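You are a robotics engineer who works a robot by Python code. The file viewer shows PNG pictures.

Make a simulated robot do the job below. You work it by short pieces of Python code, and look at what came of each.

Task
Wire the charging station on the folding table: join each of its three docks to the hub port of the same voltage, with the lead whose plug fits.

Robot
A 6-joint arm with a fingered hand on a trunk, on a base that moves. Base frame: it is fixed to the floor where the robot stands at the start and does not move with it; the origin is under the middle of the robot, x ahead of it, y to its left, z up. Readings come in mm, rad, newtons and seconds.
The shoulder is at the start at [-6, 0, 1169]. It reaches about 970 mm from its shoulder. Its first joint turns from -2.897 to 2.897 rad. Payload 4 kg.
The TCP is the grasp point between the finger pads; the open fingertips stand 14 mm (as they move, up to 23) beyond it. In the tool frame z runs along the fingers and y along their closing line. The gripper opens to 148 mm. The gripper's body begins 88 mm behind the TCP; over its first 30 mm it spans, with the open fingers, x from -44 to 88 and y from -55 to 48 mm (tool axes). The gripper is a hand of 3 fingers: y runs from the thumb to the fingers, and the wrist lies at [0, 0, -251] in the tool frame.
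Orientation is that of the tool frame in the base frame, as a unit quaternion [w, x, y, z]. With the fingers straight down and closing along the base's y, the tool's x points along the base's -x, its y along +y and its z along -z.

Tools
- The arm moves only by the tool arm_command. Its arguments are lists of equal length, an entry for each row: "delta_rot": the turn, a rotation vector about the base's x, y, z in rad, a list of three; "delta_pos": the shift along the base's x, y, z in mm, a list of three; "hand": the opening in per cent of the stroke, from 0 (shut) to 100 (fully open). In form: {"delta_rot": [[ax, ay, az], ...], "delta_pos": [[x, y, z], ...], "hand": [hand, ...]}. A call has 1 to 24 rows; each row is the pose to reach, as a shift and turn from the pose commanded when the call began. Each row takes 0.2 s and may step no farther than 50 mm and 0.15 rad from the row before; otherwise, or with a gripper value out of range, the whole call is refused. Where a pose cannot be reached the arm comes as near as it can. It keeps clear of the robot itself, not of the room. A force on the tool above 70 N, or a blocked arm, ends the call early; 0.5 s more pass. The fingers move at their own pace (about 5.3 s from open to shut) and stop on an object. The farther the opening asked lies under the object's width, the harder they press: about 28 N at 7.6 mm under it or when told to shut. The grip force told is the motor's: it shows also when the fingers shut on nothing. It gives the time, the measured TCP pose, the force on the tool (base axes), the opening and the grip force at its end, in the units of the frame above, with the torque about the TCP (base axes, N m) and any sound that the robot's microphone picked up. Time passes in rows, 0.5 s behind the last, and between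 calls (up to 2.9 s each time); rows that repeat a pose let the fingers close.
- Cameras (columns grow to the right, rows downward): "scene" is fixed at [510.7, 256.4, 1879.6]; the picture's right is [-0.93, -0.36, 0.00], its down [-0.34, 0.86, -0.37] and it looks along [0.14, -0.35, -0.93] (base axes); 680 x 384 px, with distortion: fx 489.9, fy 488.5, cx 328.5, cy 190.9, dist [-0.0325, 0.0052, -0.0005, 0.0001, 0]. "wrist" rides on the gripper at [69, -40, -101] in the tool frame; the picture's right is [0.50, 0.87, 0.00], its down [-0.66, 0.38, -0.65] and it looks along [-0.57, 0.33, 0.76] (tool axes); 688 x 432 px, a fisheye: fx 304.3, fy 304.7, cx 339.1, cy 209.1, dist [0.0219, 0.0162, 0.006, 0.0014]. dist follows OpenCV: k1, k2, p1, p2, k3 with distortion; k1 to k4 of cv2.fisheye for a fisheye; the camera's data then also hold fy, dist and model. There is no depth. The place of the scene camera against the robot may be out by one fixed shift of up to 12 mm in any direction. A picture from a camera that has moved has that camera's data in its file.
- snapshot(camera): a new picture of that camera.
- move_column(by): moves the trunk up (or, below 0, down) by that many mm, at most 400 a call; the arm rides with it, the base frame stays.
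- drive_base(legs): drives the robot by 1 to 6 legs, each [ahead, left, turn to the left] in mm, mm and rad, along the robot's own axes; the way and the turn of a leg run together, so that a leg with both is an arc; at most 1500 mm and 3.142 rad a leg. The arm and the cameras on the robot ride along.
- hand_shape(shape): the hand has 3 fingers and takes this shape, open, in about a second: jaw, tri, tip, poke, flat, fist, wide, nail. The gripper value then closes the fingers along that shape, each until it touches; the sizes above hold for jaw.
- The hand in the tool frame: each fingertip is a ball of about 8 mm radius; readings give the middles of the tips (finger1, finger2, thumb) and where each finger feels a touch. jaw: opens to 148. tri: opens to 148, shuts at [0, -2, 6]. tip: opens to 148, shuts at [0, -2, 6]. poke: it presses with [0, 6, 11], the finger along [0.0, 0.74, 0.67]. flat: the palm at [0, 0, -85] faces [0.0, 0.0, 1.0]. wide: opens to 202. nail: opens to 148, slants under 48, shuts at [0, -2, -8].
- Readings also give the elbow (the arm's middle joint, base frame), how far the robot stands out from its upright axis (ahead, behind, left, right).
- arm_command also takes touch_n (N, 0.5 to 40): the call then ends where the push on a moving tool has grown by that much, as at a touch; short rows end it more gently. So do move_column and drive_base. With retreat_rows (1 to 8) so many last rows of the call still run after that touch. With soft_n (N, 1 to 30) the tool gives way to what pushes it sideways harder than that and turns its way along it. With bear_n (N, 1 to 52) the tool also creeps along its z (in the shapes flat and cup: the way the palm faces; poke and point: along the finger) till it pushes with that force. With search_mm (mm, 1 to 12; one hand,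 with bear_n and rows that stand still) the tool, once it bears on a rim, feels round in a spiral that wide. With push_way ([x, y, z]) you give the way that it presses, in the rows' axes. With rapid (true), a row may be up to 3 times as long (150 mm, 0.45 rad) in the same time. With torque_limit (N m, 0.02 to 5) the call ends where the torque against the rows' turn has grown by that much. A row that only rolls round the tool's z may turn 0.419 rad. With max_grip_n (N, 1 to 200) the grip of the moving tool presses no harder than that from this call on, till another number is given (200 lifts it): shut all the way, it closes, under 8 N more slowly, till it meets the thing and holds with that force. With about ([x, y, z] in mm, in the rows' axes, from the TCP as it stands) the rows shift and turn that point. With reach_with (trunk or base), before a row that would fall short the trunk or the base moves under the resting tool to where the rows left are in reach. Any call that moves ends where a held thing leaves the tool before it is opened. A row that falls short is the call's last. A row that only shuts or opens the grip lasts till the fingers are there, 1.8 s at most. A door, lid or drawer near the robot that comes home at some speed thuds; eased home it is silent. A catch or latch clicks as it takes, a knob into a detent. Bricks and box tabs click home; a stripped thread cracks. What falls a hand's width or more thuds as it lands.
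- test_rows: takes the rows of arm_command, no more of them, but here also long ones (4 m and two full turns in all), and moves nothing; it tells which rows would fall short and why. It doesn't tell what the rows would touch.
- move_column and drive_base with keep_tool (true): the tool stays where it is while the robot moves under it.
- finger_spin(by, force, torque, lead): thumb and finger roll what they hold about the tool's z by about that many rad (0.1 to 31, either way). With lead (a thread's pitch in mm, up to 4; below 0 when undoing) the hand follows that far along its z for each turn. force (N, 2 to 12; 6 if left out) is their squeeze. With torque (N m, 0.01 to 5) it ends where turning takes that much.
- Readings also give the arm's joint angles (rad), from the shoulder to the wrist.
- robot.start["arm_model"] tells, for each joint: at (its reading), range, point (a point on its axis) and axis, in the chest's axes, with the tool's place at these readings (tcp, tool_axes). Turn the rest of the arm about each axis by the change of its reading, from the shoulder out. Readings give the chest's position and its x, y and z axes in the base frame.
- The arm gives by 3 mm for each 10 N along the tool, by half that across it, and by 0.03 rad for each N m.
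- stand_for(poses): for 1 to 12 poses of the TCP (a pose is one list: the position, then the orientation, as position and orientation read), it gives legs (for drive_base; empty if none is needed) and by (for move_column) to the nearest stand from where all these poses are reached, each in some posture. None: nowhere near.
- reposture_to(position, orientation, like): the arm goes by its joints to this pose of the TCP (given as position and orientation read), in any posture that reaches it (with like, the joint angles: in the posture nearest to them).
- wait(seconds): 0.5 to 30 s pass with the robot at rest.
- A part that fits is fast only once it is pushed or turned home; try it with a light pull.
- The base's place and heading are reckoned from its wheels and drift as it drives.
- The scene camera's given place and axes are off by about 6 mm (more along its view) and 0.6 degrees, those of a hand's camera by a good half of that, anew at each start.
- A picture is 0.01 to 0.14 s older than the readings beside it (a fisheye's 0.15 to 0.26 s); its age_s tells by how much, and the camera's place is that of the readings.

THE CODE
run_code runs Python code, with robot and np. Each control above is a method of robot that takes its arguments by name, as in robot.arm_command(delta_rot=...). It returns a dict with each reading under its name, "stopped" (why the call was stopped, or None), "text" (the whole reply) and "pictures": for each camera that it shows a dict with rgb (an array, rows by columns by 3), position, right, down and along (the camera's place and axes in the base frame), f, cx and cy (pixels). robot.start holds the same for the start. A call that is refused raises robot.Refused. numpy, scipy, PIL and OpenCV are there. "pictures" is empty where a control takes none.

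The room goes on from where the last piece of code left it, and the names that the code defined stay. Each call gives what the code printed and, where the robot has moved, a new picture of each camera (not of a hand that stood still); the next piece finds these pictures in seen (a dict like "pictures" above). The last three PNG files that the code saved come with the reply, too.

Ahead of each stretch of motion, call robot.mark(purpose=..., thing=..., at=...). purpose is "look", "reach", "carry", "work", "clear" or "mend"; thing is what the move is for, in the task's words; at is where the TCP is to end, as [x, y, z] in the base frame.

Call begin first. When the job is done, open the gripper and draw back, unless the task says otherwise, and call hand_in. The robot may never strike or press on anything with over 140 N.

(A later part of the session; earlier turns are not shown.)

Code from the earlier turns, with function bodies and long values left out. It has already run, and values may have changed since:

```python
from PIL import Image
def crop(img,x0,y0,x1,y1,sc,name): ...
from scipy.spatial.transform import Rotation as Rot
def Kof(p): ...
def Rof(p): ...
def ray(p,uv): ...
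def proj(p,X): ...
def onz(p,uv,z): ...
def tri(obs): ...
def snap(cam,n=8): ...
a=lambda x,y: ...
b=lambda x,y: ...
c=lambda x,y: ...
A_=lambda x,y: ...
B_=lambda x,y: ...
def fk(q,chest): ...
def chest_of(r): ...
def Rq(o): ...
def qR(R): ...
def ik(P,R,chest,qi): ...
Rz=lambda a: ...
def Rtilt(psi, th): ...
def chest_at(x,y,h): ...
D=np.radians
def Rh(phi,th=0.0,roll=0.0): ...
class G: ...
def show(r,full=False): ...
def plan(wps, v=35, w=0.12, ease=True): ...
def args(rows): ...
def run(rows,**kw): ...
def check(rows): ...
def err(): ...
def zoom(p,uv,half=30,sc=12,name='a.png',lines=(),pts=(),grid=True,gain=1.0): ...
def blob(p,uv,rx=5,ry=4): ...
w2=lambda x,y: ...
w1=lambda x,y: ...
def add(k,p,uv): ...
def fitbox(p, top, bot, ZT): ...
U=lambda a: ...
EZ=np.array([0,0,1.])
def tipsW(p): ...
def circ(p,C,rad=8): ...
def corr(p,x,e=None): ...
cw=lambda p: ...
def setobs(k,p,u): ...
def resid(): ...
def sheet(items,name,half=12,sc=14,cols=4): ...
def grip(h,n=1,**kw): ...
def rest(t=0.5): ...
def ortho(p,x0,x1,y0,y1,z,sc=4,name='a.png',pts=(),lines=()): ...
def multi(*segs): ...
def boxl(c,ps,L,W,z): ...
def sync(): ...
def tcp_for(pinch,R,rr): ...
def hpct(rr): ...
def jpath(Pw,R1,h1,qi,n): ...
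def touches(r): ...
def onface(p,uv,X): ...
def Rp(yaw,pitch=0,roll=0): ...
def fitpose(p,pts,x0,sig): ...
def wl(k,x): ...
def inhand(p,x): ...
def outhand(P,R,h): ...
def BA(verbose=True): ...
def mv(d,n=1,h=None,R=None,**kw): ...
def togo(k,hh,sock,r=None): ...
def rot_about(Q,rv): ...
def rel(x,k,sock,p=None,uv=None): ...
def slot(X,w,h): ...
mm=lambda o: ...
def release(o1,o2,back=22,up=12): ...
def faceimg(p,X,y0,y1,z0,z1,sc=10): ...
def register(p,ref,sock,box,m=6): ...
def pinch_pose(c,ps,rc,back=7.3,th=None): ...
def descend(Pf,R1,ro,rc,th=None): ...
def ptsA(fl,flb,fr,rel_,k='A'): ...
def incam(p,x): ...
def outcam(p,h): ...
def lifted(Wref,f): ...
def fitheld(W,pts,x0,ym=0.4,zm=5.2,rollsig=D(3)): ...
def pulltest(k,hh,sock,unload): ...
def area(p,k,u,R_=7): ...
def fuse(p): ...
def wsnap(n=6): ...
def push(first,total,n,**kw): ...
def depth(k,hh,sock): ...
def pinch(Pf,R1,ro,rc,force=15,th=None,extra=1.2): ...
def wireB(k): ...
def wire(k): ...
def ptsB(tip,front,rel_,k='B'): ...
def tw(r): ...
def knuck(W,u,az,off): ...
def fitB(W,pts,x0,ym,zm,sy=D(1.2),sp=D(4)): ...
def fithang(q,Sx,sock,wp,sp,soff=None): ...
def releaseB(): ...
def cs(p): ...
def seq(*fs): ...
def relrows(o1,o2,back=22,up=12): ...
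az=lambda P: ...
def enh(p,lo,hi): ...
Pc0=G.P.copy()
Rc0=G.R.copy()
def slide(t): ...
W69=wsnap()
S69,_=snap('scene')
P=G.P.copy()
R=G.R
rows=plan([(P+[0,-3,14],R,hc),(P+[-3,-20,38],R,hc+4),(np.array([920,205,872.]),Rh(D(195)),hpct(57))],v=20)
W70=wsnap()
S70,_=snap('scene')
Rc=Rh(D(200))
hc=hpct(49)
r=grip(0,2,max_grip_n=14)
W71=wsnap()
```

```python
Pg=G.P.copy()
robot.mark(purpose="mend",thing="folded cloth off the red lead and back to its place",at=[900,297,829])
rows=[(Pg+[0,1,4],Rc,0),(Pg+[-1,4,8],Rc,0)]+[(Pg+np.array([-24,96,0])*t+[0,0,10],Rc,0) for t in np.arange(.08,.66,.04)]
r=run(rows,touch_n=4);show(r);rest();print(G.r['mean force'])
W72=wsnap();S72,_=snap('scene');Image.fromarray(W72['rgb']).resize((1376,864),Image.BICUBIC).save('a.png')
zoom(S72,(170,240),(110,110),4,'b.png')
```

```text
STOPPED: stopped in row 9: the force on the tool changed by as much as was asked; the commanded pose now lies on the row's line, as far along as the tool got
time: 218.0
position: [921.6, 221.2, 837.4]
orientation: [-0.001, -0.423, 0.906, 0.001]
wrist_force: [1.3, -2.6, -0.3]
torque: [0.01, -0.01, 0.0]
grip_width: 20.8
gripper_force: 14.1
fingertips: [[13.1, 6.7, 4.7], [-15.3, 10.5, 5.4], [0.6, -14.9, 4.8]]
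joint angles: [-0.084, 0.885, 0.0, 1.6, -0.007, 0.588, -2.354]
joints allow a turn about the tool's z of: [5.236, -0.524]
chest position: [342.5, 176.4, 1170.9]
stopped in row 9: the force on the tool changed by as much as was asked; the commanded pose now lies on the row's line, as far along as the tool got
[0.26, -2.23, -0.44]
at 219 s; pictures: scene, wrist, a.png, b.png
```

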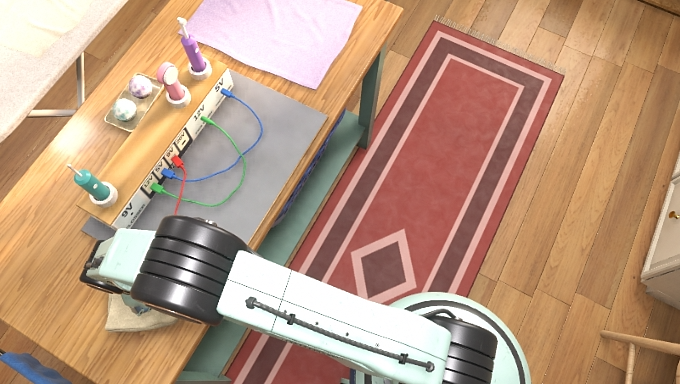

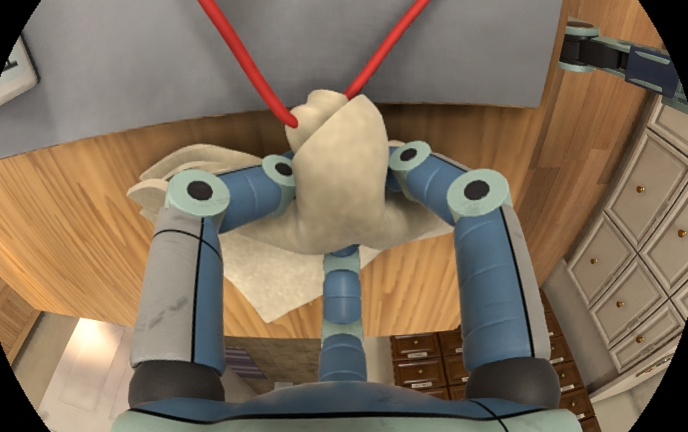

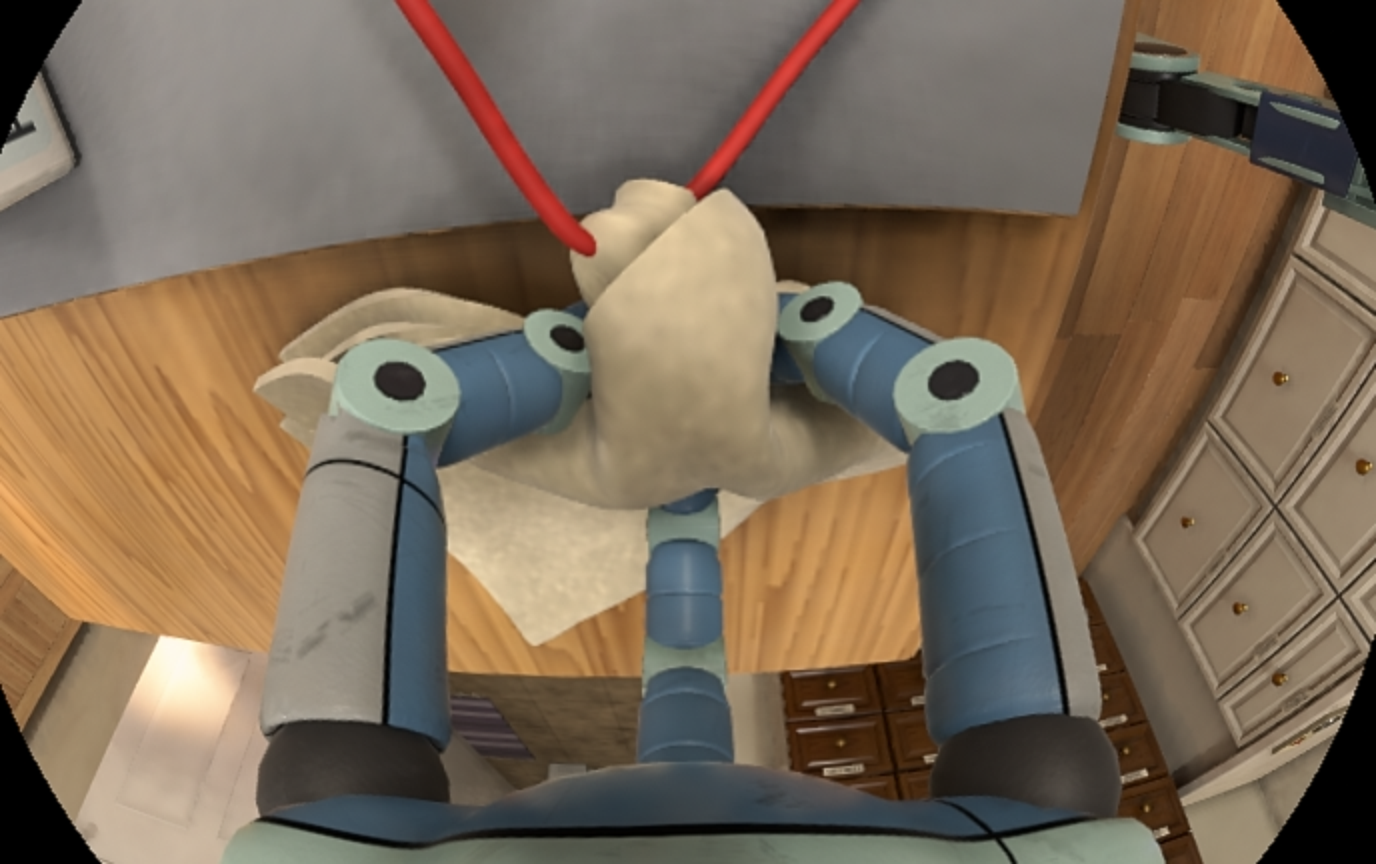

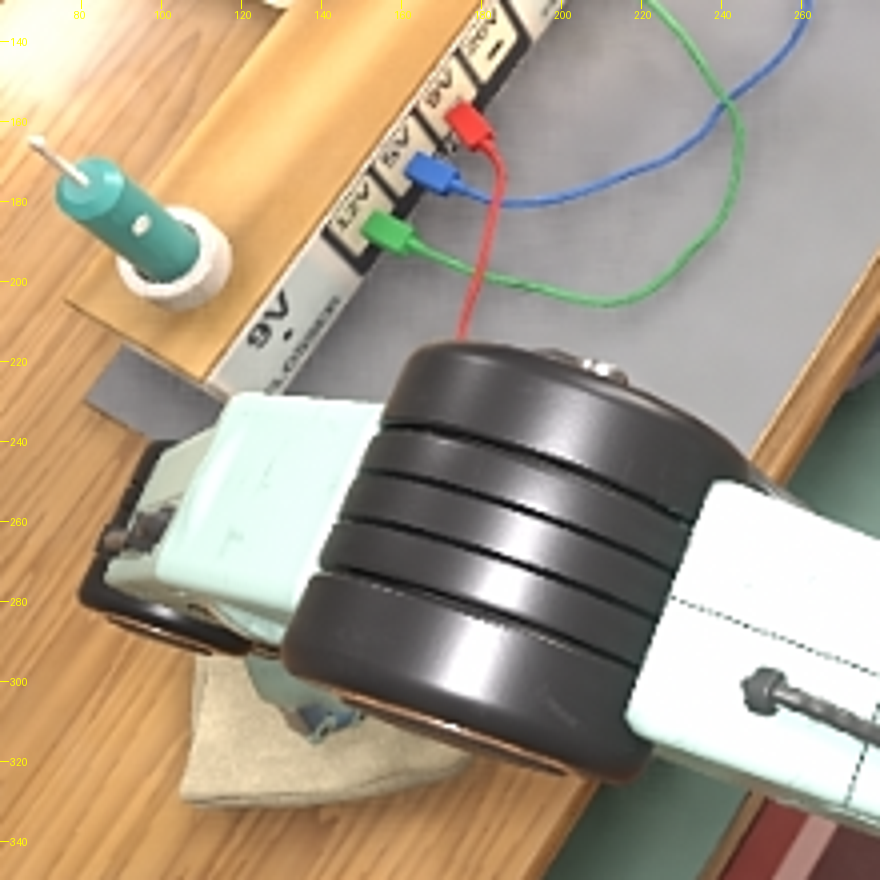

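```python
rest(2.5);print(G.r['mean force'],[l for l in G.r['text'].split('\n') if 'heard' in l])
W73=wsnap(10);S73,_=snap('scene')
M=Image.new('RGB',(1440,560))
for i,w in enumerate([W71,W72,W73]):
    zoom(enh(w,60,200),(325,115),(48,56),5,None);M.paste(G.im,(i*480,0))
M.save('a.png')
M=Image.new('RGB',(1440,480))
for i,w in enumerate([S70,S72,S73]):
    zoom(w,(180,168),(20,20),12,None);M.paste(G.im,(i*480,0))
M.save('b.png')
```

```text
[0.64, -1.66, -0.01] []
at 221 s; pictures: scene, wrist, a.png, b.png
```

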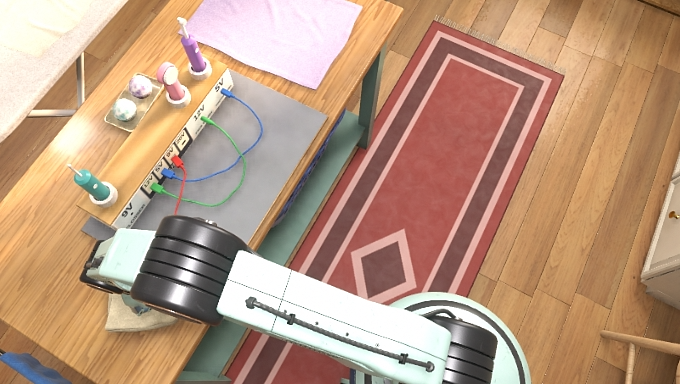

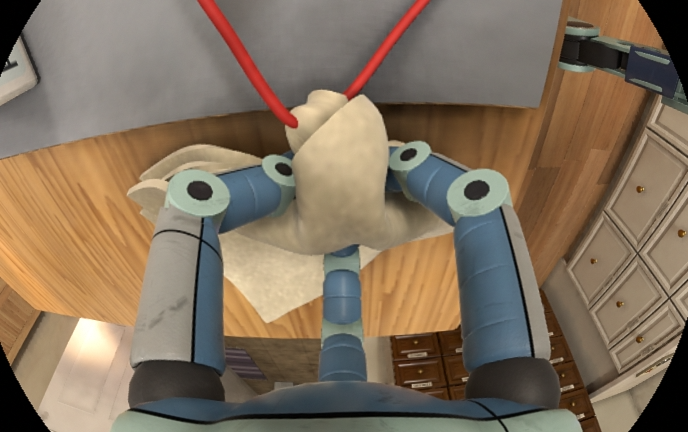

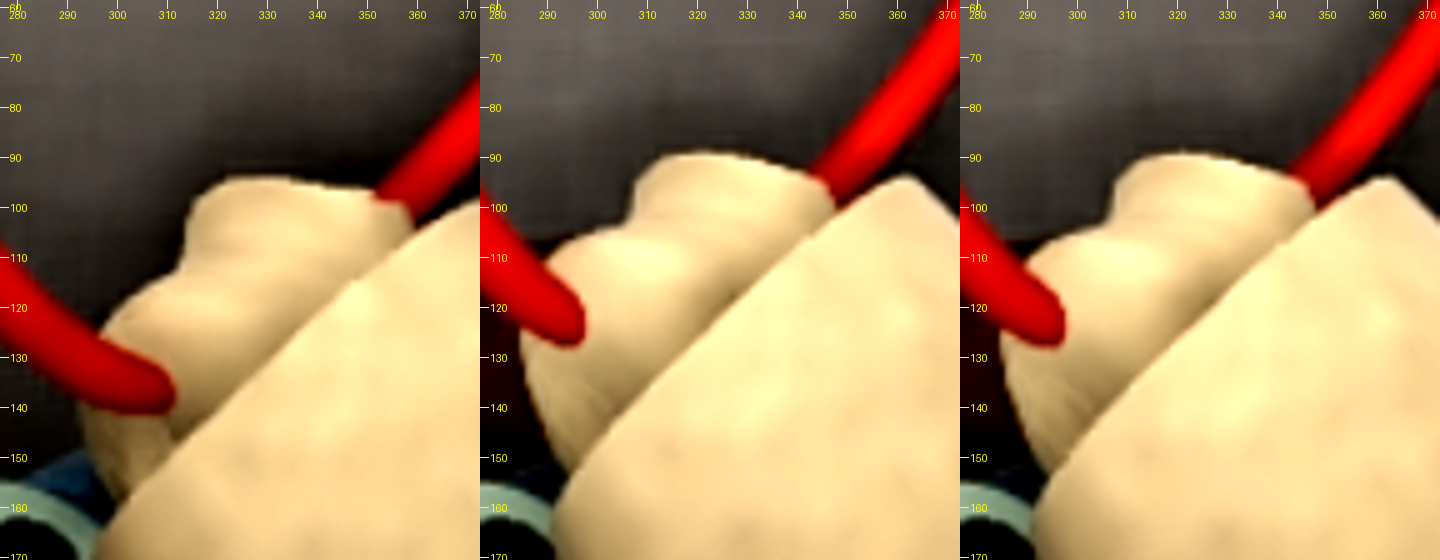

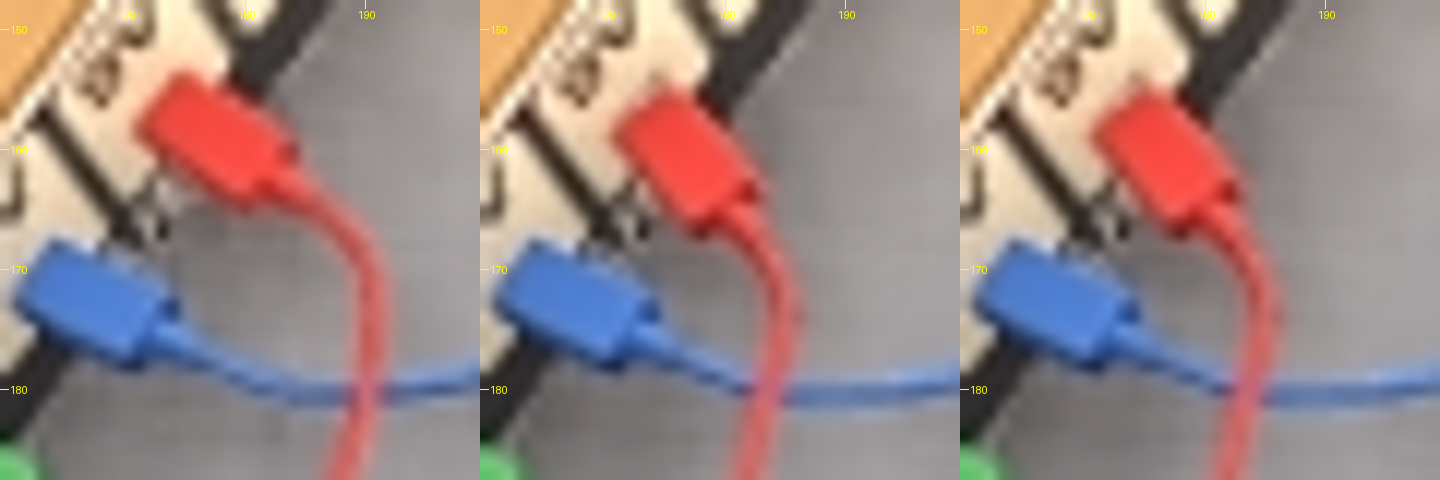

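```python
def look3(ws,ss,c=(325,115)):
    M=Image.new('RGB',(480*len(ws),560))
    for i,w in enumerate(ws):
        zoom(enh(w,60,200),c,(48,56),5,None);M.paste(G.im,(i*480,0))
    M.save('a.png')
    M=Image.new('RGB',(480*len(ss),480))
    for i,w in enumerate(ss):
        zoom(w,(180,168),(20,20),12,None);M.paste(G.im,(i*480,0))
    M.save('b.png')
P=G.P.copy();R=G.R;dv=np.array([-.3,.954,0])
r=run([(P+dv*s,R,0) for s in np.arange(2,25,2)],touch_n=3.2);show(r)
W74=wsnap(6);S74,_=snap('scene');look3([W73,W74],[S73,S74])
```

```text
STOPPED: stopped in row 5: the force on the tool changed by as much as was asked; the commanded pose now lies on the row's line, as far along as the tool got
time: 222.7
position: [919.1, 228.3, 839.4]
orientation: [-0.001, -0.423, 0.906, 0.001]
wrist_force: [0.6, 0.0, -1.0]
torque: [0.0, 0.0, -0.01]
grip_width: 20.7
gripper_force: 13.4
fingertips: [[13.1, 6.7, 4.7], [-15.3, 10.5, 5.4], [0.6, -14.9, 4.8]]
joint angles: [-0.093, 0.885, 0.0, 1.606, -0.009, 0.586, -2.344]
joints allow a turn about the tool's z of: [5.236, -0.524]
chest position: [342.5, 176.5, 1170.9]
heard: pop
stopped in row 5: the force on the tool changed by as much as was asked; the commanded pose now lies on the row's line, as far along as the tool got
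at 223 s; pictures: scene, wrist, a.png, b.png
```

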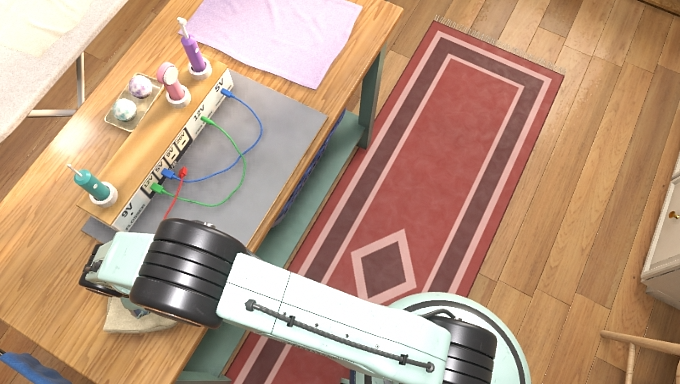

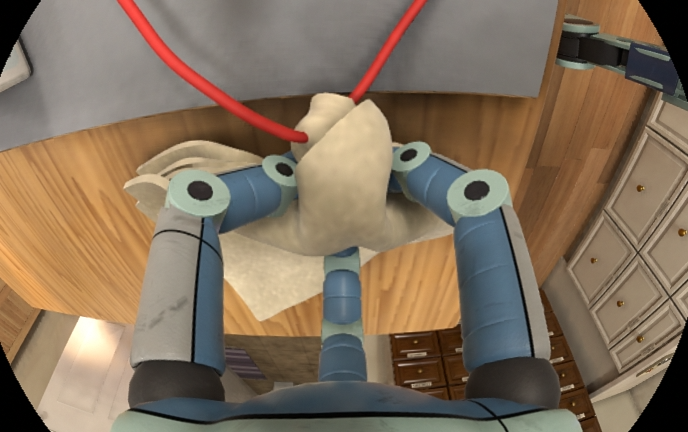

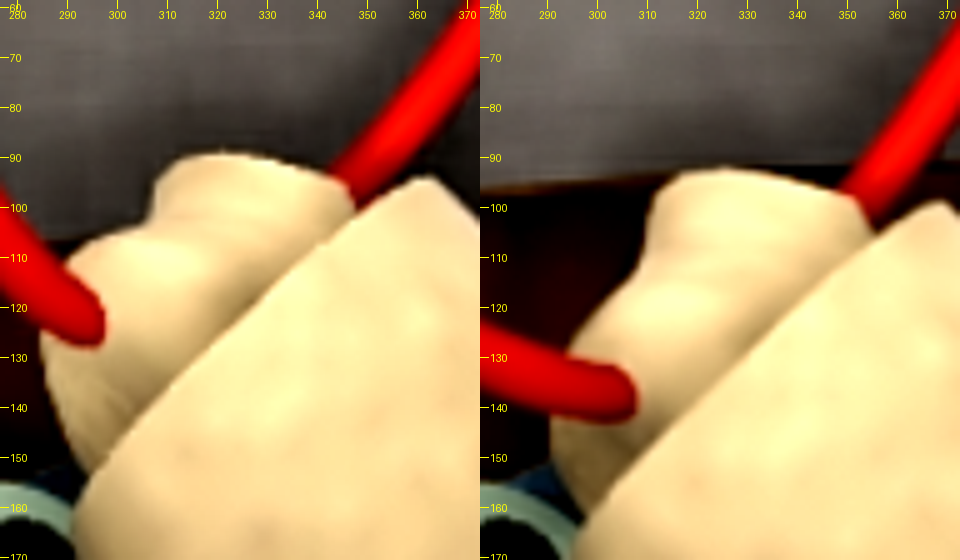

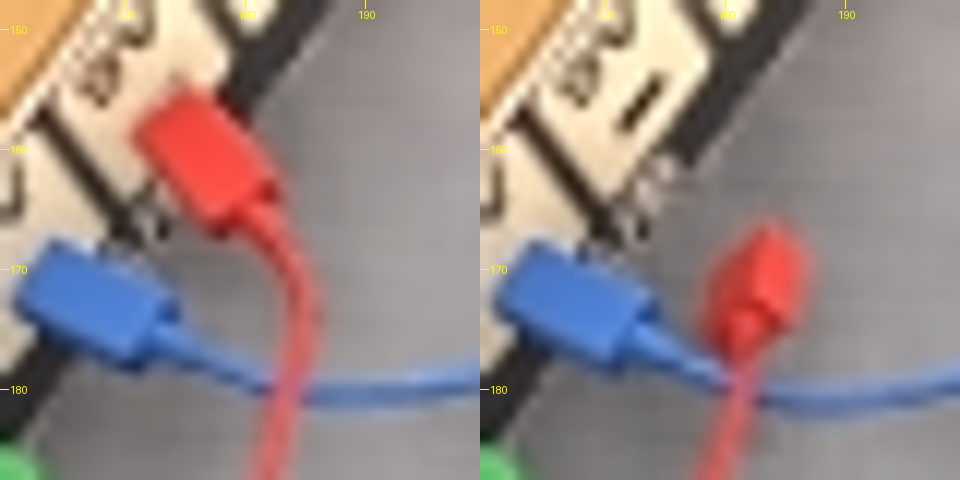

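```python
P=G.P.copy();R=G.R
robot.mark(purpose="mend",thing="folded cloth, set down",at=[932,232,828])
rows=plan([(np.array([930,231,834.]),R,0),(np.array([932,232,828.]),R,0)],v=5)
run(rows);grip(30,1)
run(plan([(np.array([932,232,832.]),R,44),(np.array([930,225,858.]),R,48),(np.array([922,195,880.]),R,48)],v=15));rest()
W75=wsnap(10);S75,_=snap('scene');Image.fromarray(W75['rgb']).resize((1376,864),Image.BICUBIC).save('a.png')
ortho(cw(W75),780,1070,80,380,816,4,'c.png');
```

```text
at 229 s; pictures: scene, wrist, a.png, c.png
```

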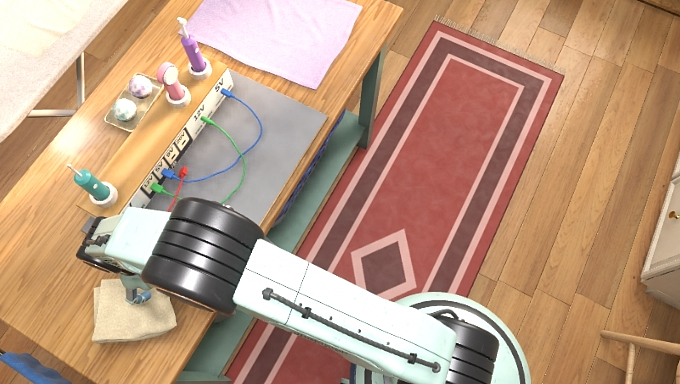

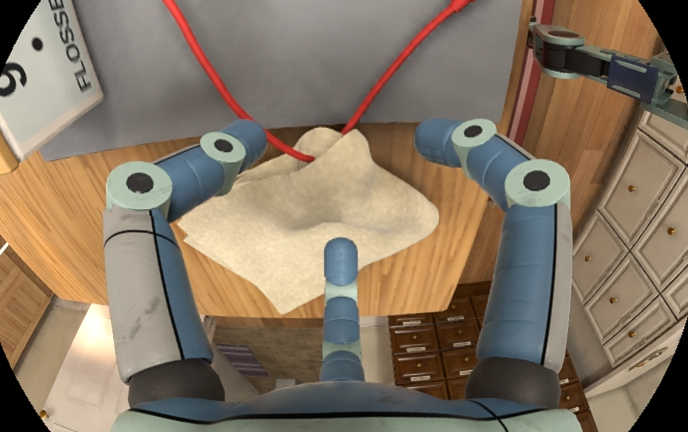

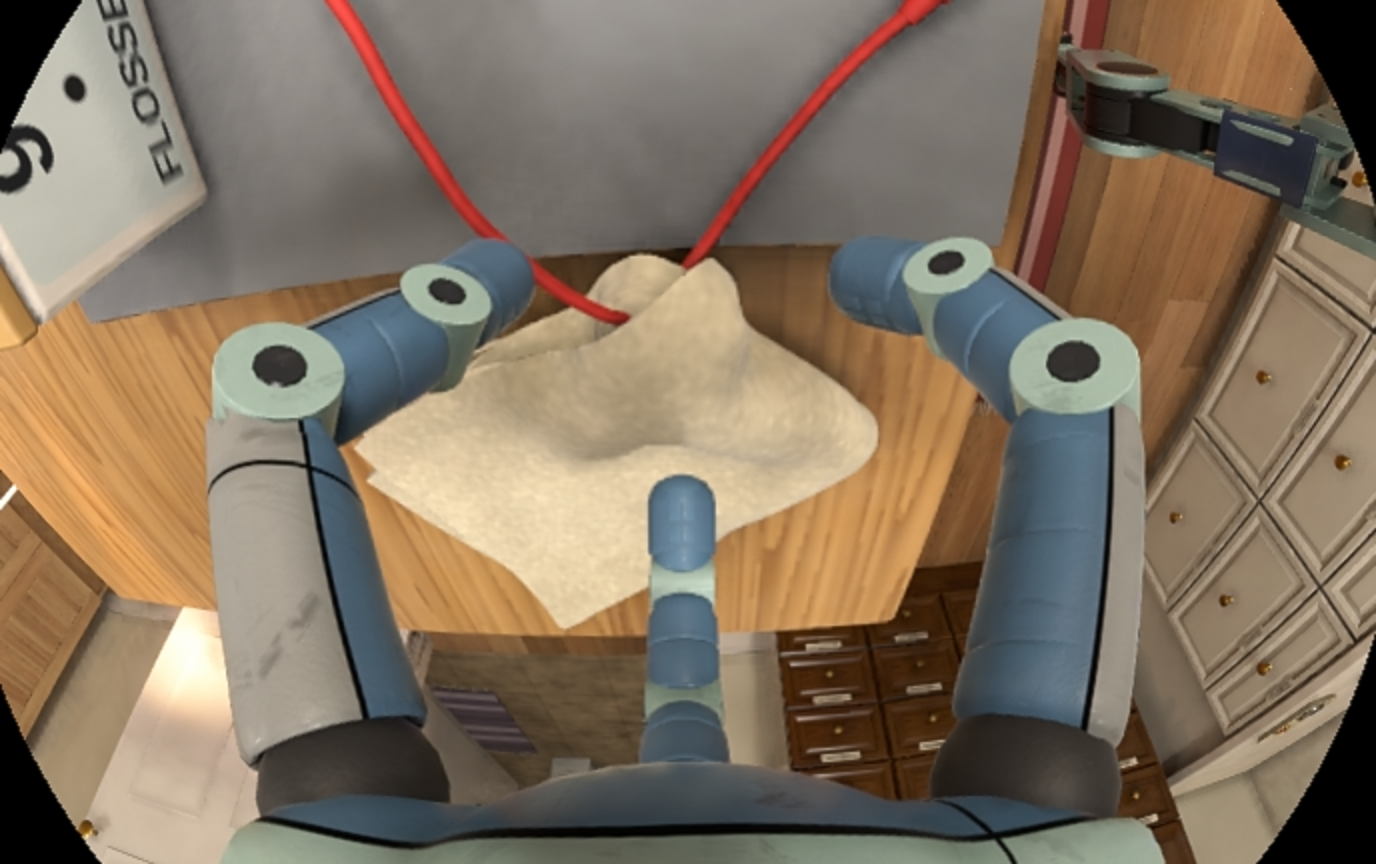

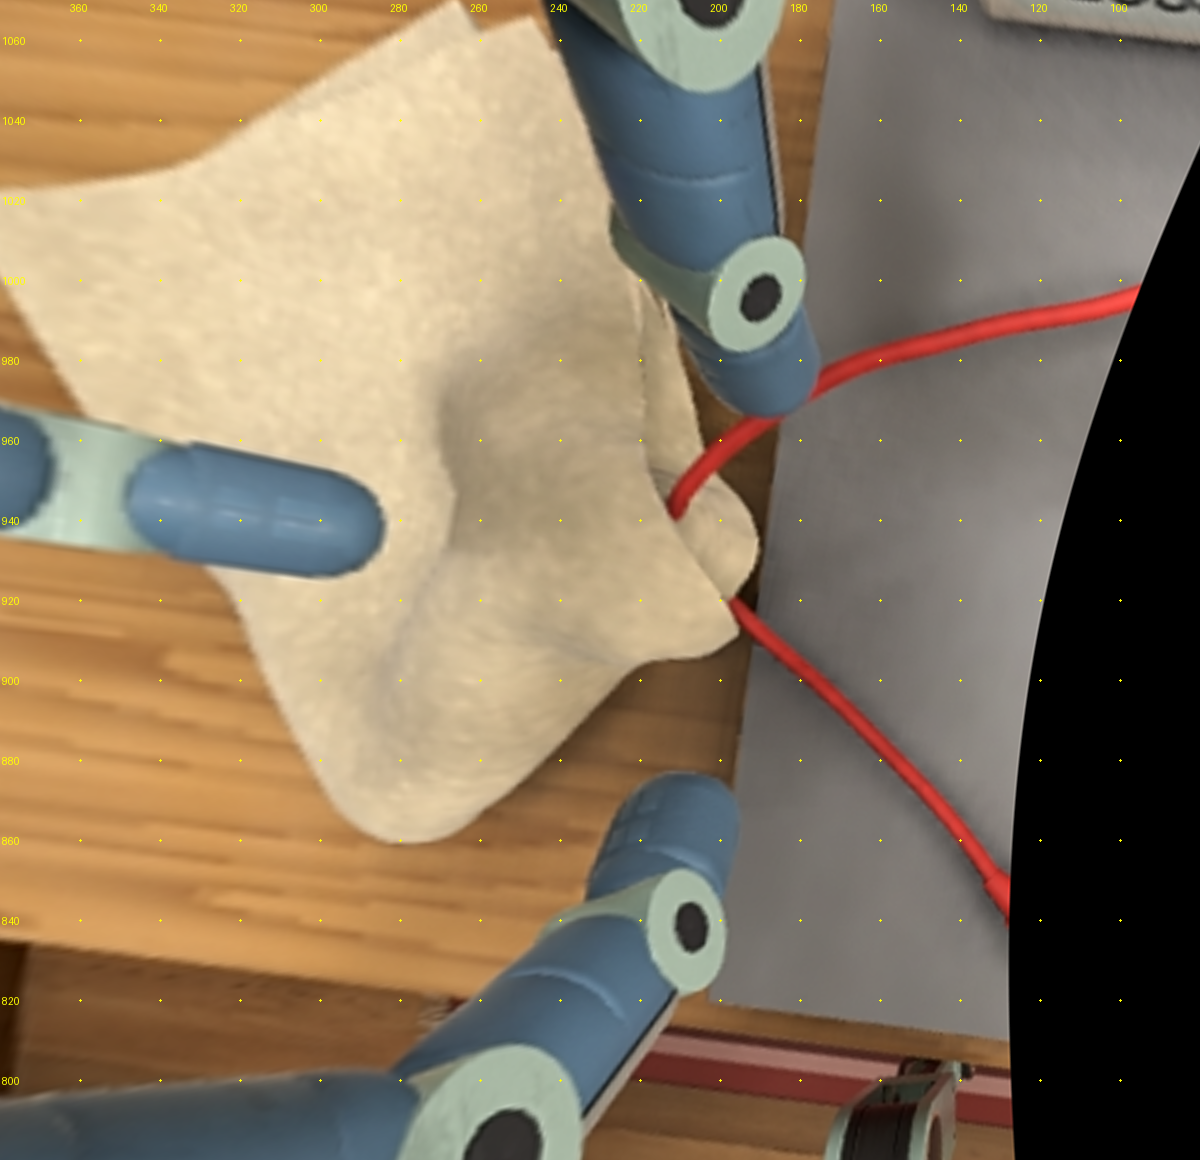

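```python
W75=wsnap(20);zoom(enh(W75,70,210),(315,150),(70,40),10,'a.png')
ortho(cs(S75),760,1110,-110,420,815,2.4,'b.png');
```

```text
at 229 s; pictures: a.png, b.png
```

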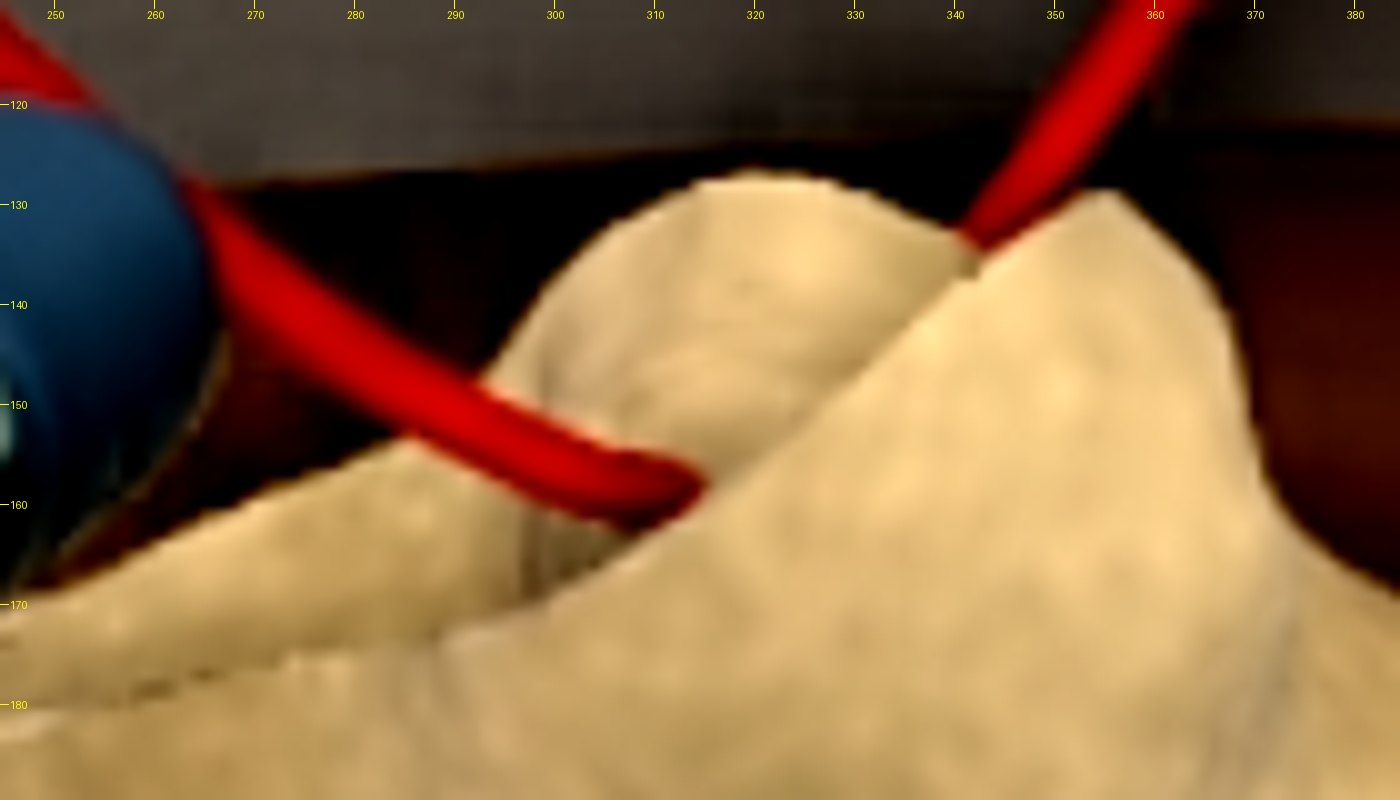

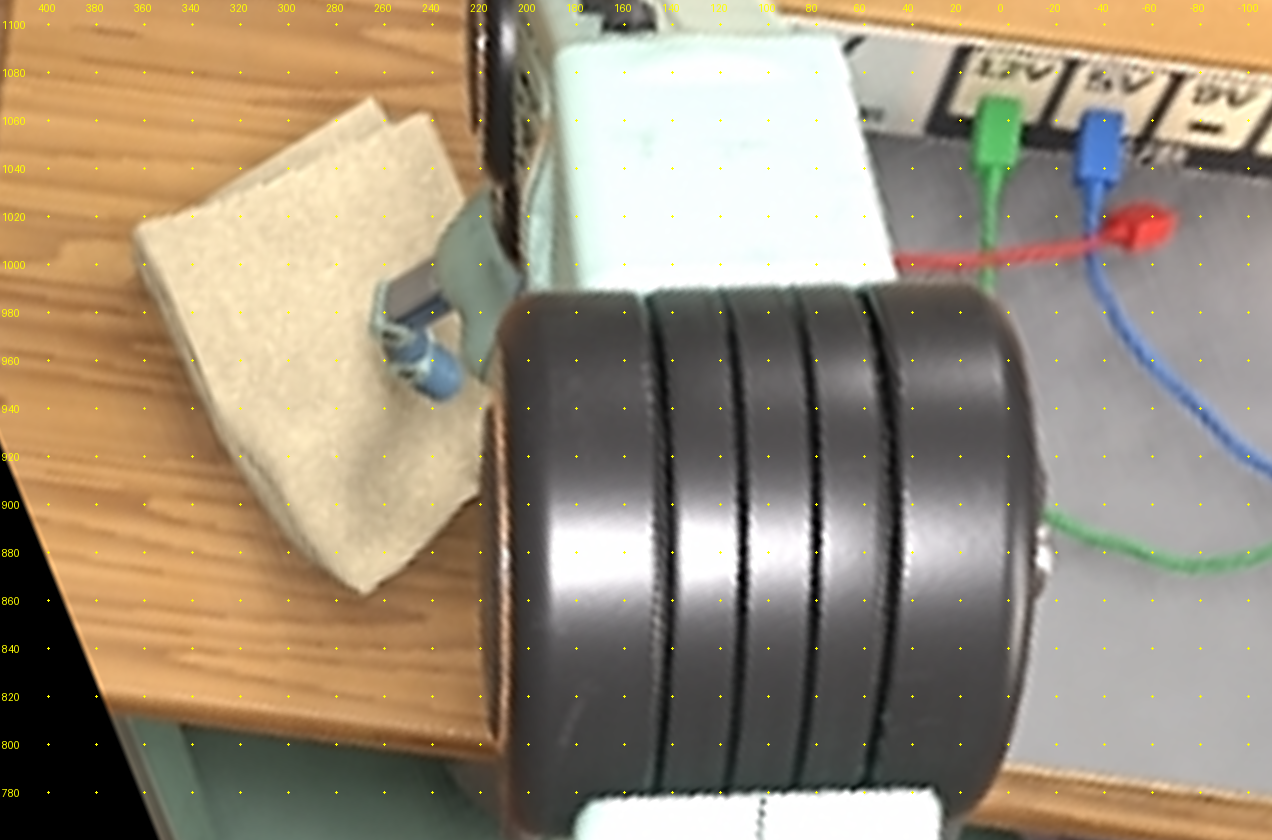

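```python
def pose2(Q,C,tilt):
    Q=np.array(Q,float);C=np.array(C,float);x=Q-C;r=np.linalg.norm(x)/3**.5;x/=np.linalg.norm(x)
    y0=np.cross(-EZ,x);y0/=np.linalg.norm(y0);z0=np.cross(x,y0)
    y=y0*np.cos(tilt)+z0*np.sin(tilt);z=np.cross(x,y)
    return (Q+C)/2-.5*r*y-6*z,np.array([x,y,z]).T,hpct(r)
Q=np.array([898,175.5,824.]);C=np.array([929,245,820.])
P,R,h=pose2(Q,C,D(18));print(P,h,R)
robot.mark(purpose="mend",thing="red lead caught in the folded cloth",at=P.tolist())
rows=plan([(P+EZ*30,R,h),(P+EZ*9,R,h)],v=14,w=.1);print(check(rows)[-1])
run(rows);rest();print(tw(G.r));W76=wsnap(8);Image.fromarray(W76['rgb']).resize((1376,864),Image.BICUBIC).save('a.png')
ortho(cw(W76),850,990,130,270,815.5,7,'c.png',pts=[tw(G.r)[0],tw(G.r)[1]]);
```

```text
[931.18 203.08 834.49] 48.64480945836478 [[-0.41 -0.88  0.26]
 [-0.91  0.37 -0.17]
 [ 0.05 -0.31 -0.95]]
[-0.14  0.82  1.81 -0.82  0.3  -1.82  0.  ]
[[896.84 175.13 830.98]
 [926.67 244.74 827.68]
 [968.65 185.36 849.74]]
at 232 s; pictures: scene, wrist, a.png, c.png
```

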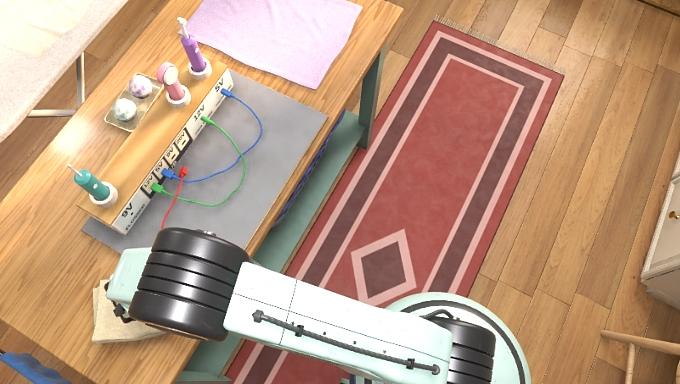

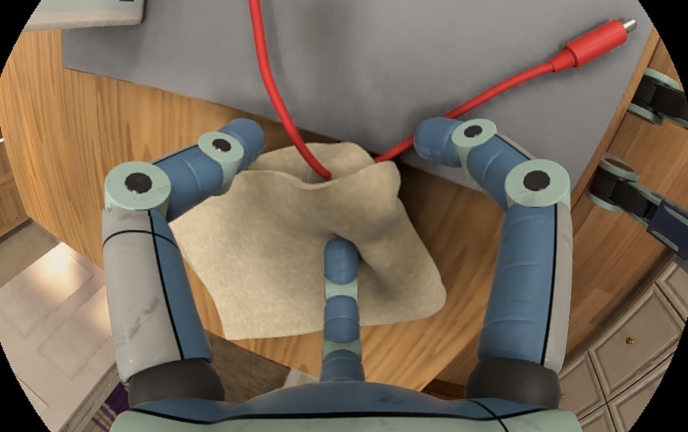

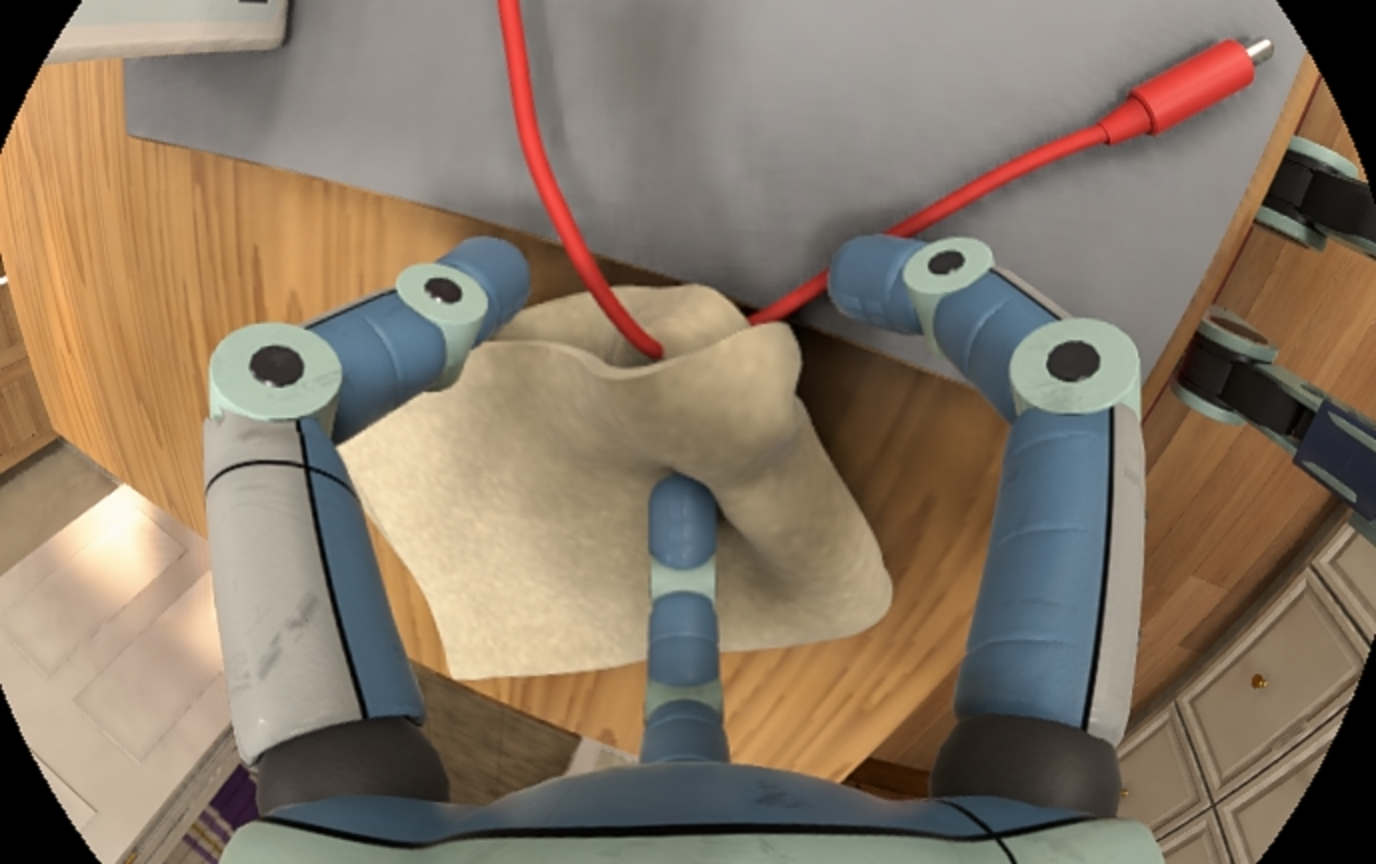

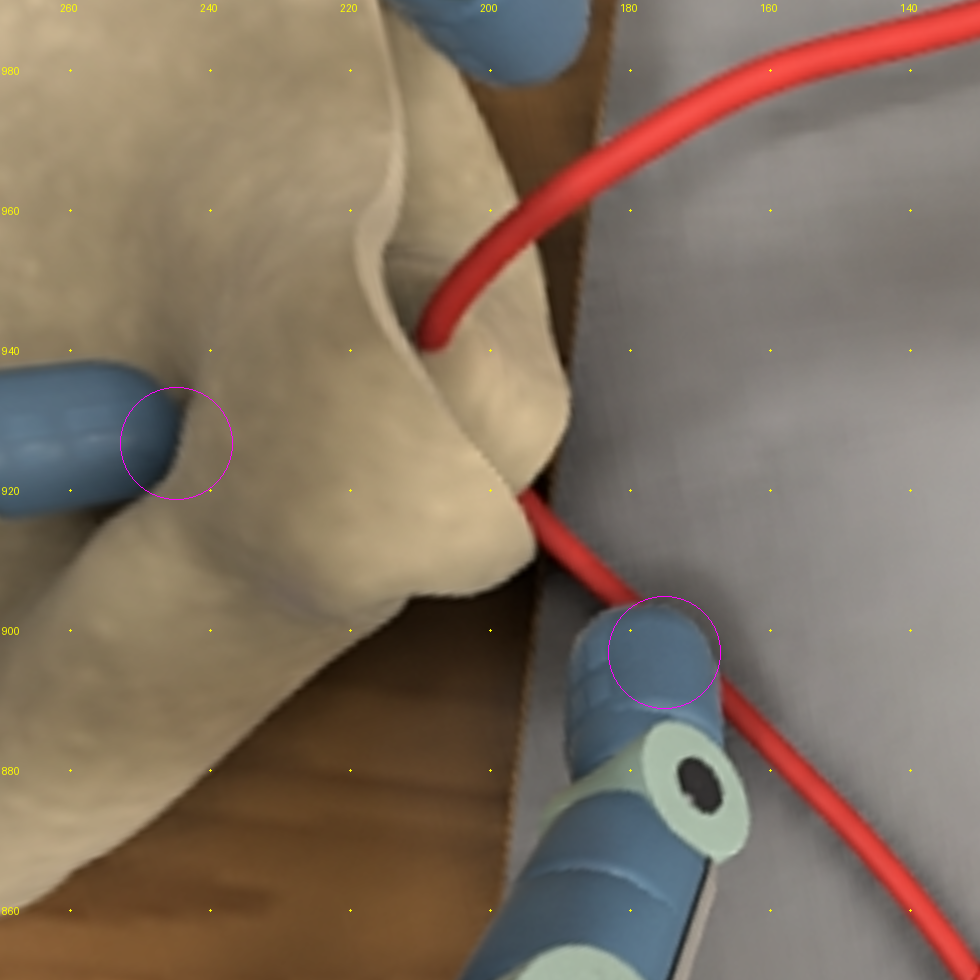

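```python
P=G.P.copy();R=G.R
r=run([(P+[.9,-.5,-z],R,G.h) for z in np.arange(3,25,2)],touch_n=22);rest();show(G.r);print(tw(G.r));err()
def loads(r):
    t=tw(r);Pm=np.array(r['position']);F=np.array(r.get('mean force',r['wrist_force']));Tq=np.array(r['torque'])*1000
    M=Tq-np.cross(t[0]-[0,0,8]-Pm,F);d=t[1]-t[0];F2=np.cross(M,d)/(d@d);print('F',F,'on cloth finger (perp)',F2,'resid torque',M@d/np.linalg.norm(d))
loads(G.r)
W77=wsnap(6);Image.fromarray(W77['rgb']).resize((1376,864),Image.BICUBIC).save('a.png')
```

```text
STOPPED: stopped in row 10: the force on the tool changed by as much as was asked; the commanded pose now lies on the row's line, as far along as the tool got
time: 235.2
position: [931.9, 200.9, 834.5]
orientation: [0.06, -0.54, 0.827, -0.145]
wrist_force: [0.9, 0.1, 9.5]
mean force: [1.53, -0.35, 9.46]
torque: [-0.07, 0.18, -0.01]
grip_width: 71.8
gripper_force: 0.1
fingertips: [[37.3, 21.9, 5.4], [-37.9, 23.7, 6.0], [-0.2, -44.3, 5.3]]
joint angles: [-0.136, 0.841, 0.0, 1.794, -0.831, 0.295, -1.81]
chest position: [342.0, 177.0, 1171.3]
[[898.82 174.21 824.83]
 [928.21 243.24 819.4 ]
 [972.13 183.55 842.94]]
err pos [ 0.4 -0.5  0.4] rot deg [-0.16 -0.38  0.01]
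F [ 1.53 -0.35  9.46] on cloth finger (perp) [ 0.86 -0.14  2.85] resid torque -18.93377805869768
at 235 s; pictures: scene, wrist, a.png
```

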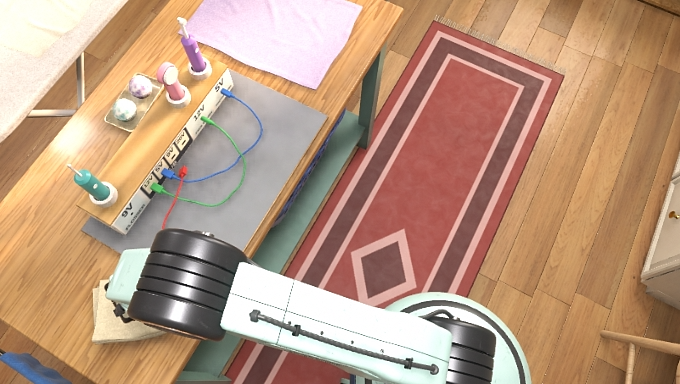

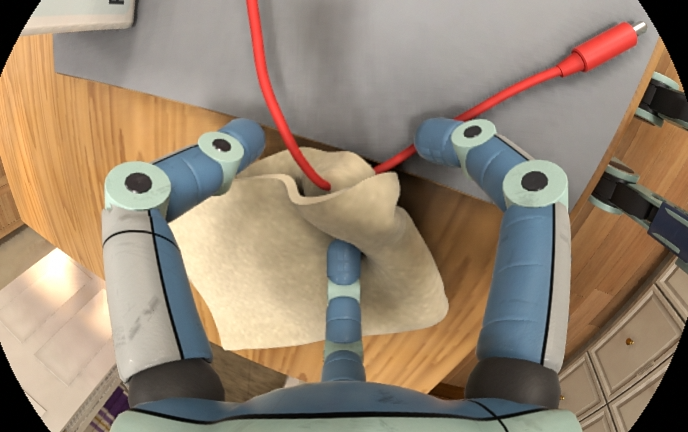

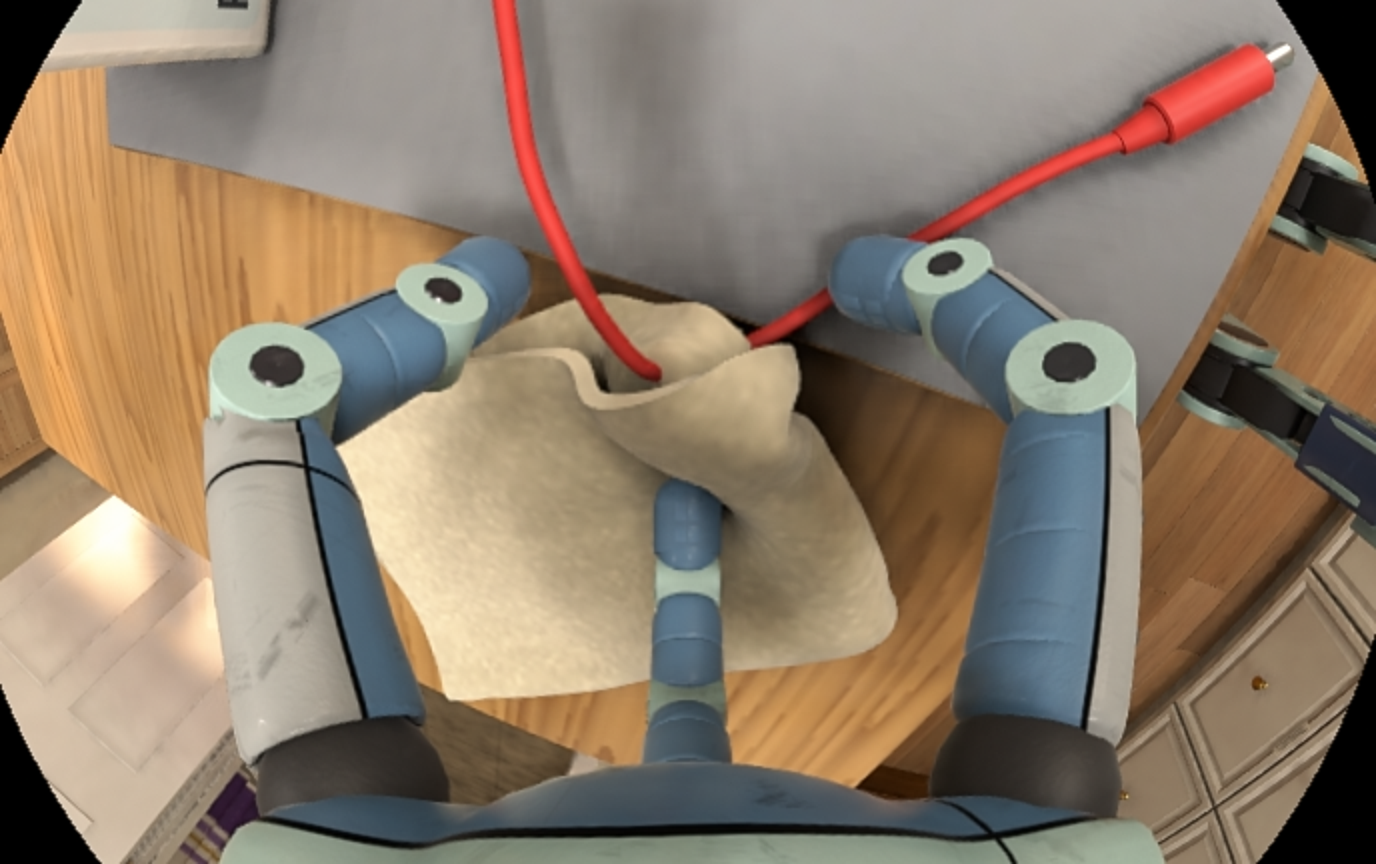

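```python
def nomtips():
    r_=(G.h/100*148+16)/2;return G.P+G.R@[.866*r_,.5*r_,6],G.P+G.R@[-.866*r_,.5*r_,6]
def tilt_of(R):
    x=R[:,0];y0=np.cross(-EZ,x);y0/=np.linalg.norm(y0);return np.arctan2(R[:,1]@np.cross(x,y0),R[:,1]@y0)
Q0,C0=nomtips();tl=tilt_of(G.R)
Q1=Q0-EZ*4;C1=C0-EZ*7
rows=[pose2(Q0+(Q1-Q0)*t,C0+(C1-C0)*t,tl) for t in (.5,1)]
rows=[(a,b,G.h) for a,b,c in rows]+[pose2(Q1,C1+U(D(75))*s,tl) for s in np.arange(3,31,3)]
r=run(rows);rest();show(G.r);print(tw(G.r));loads(G.r)
W78=wsnap(6);Image.fromarray(W78['rgb']).resize((1376,864),Image.BICUBIC).save('a.png')
```

```text
time: 238.7
position: [944.9, 216.6, 835.1]
orientation: [0.063, -0.56, 0.813, -0.142]
wrist_force: [4.5, 0.5, 15.0]
mean force: [5.05, 1.13, 15.63]
torque: [0.18, 0.27, 0.13]
grip_width: 107.1
gripper_force: 0.1
fingertips: [[53.2, 31.6, 5.9], [-53.3, 32.0, 5.7], [0.7, -60.7, 5.5]]
joint angles: [-0.155, 0.86, 0.0, 1.742, -0.75, 0.312, -1.925]
chest position: [341.9, 177.0, 1171.3]
[[ 898.83  176.67  822.96]
 [ 937.19  275.85  817.  ]
 [1000.34  194.94  848.23]]
F [ 5.05  1.13 15.63] on cloth finger (perp) [0.35 0.34 8.01] resid torque -41.858177018691464
at 239 s; pictures: scene, wrist, a.png
```

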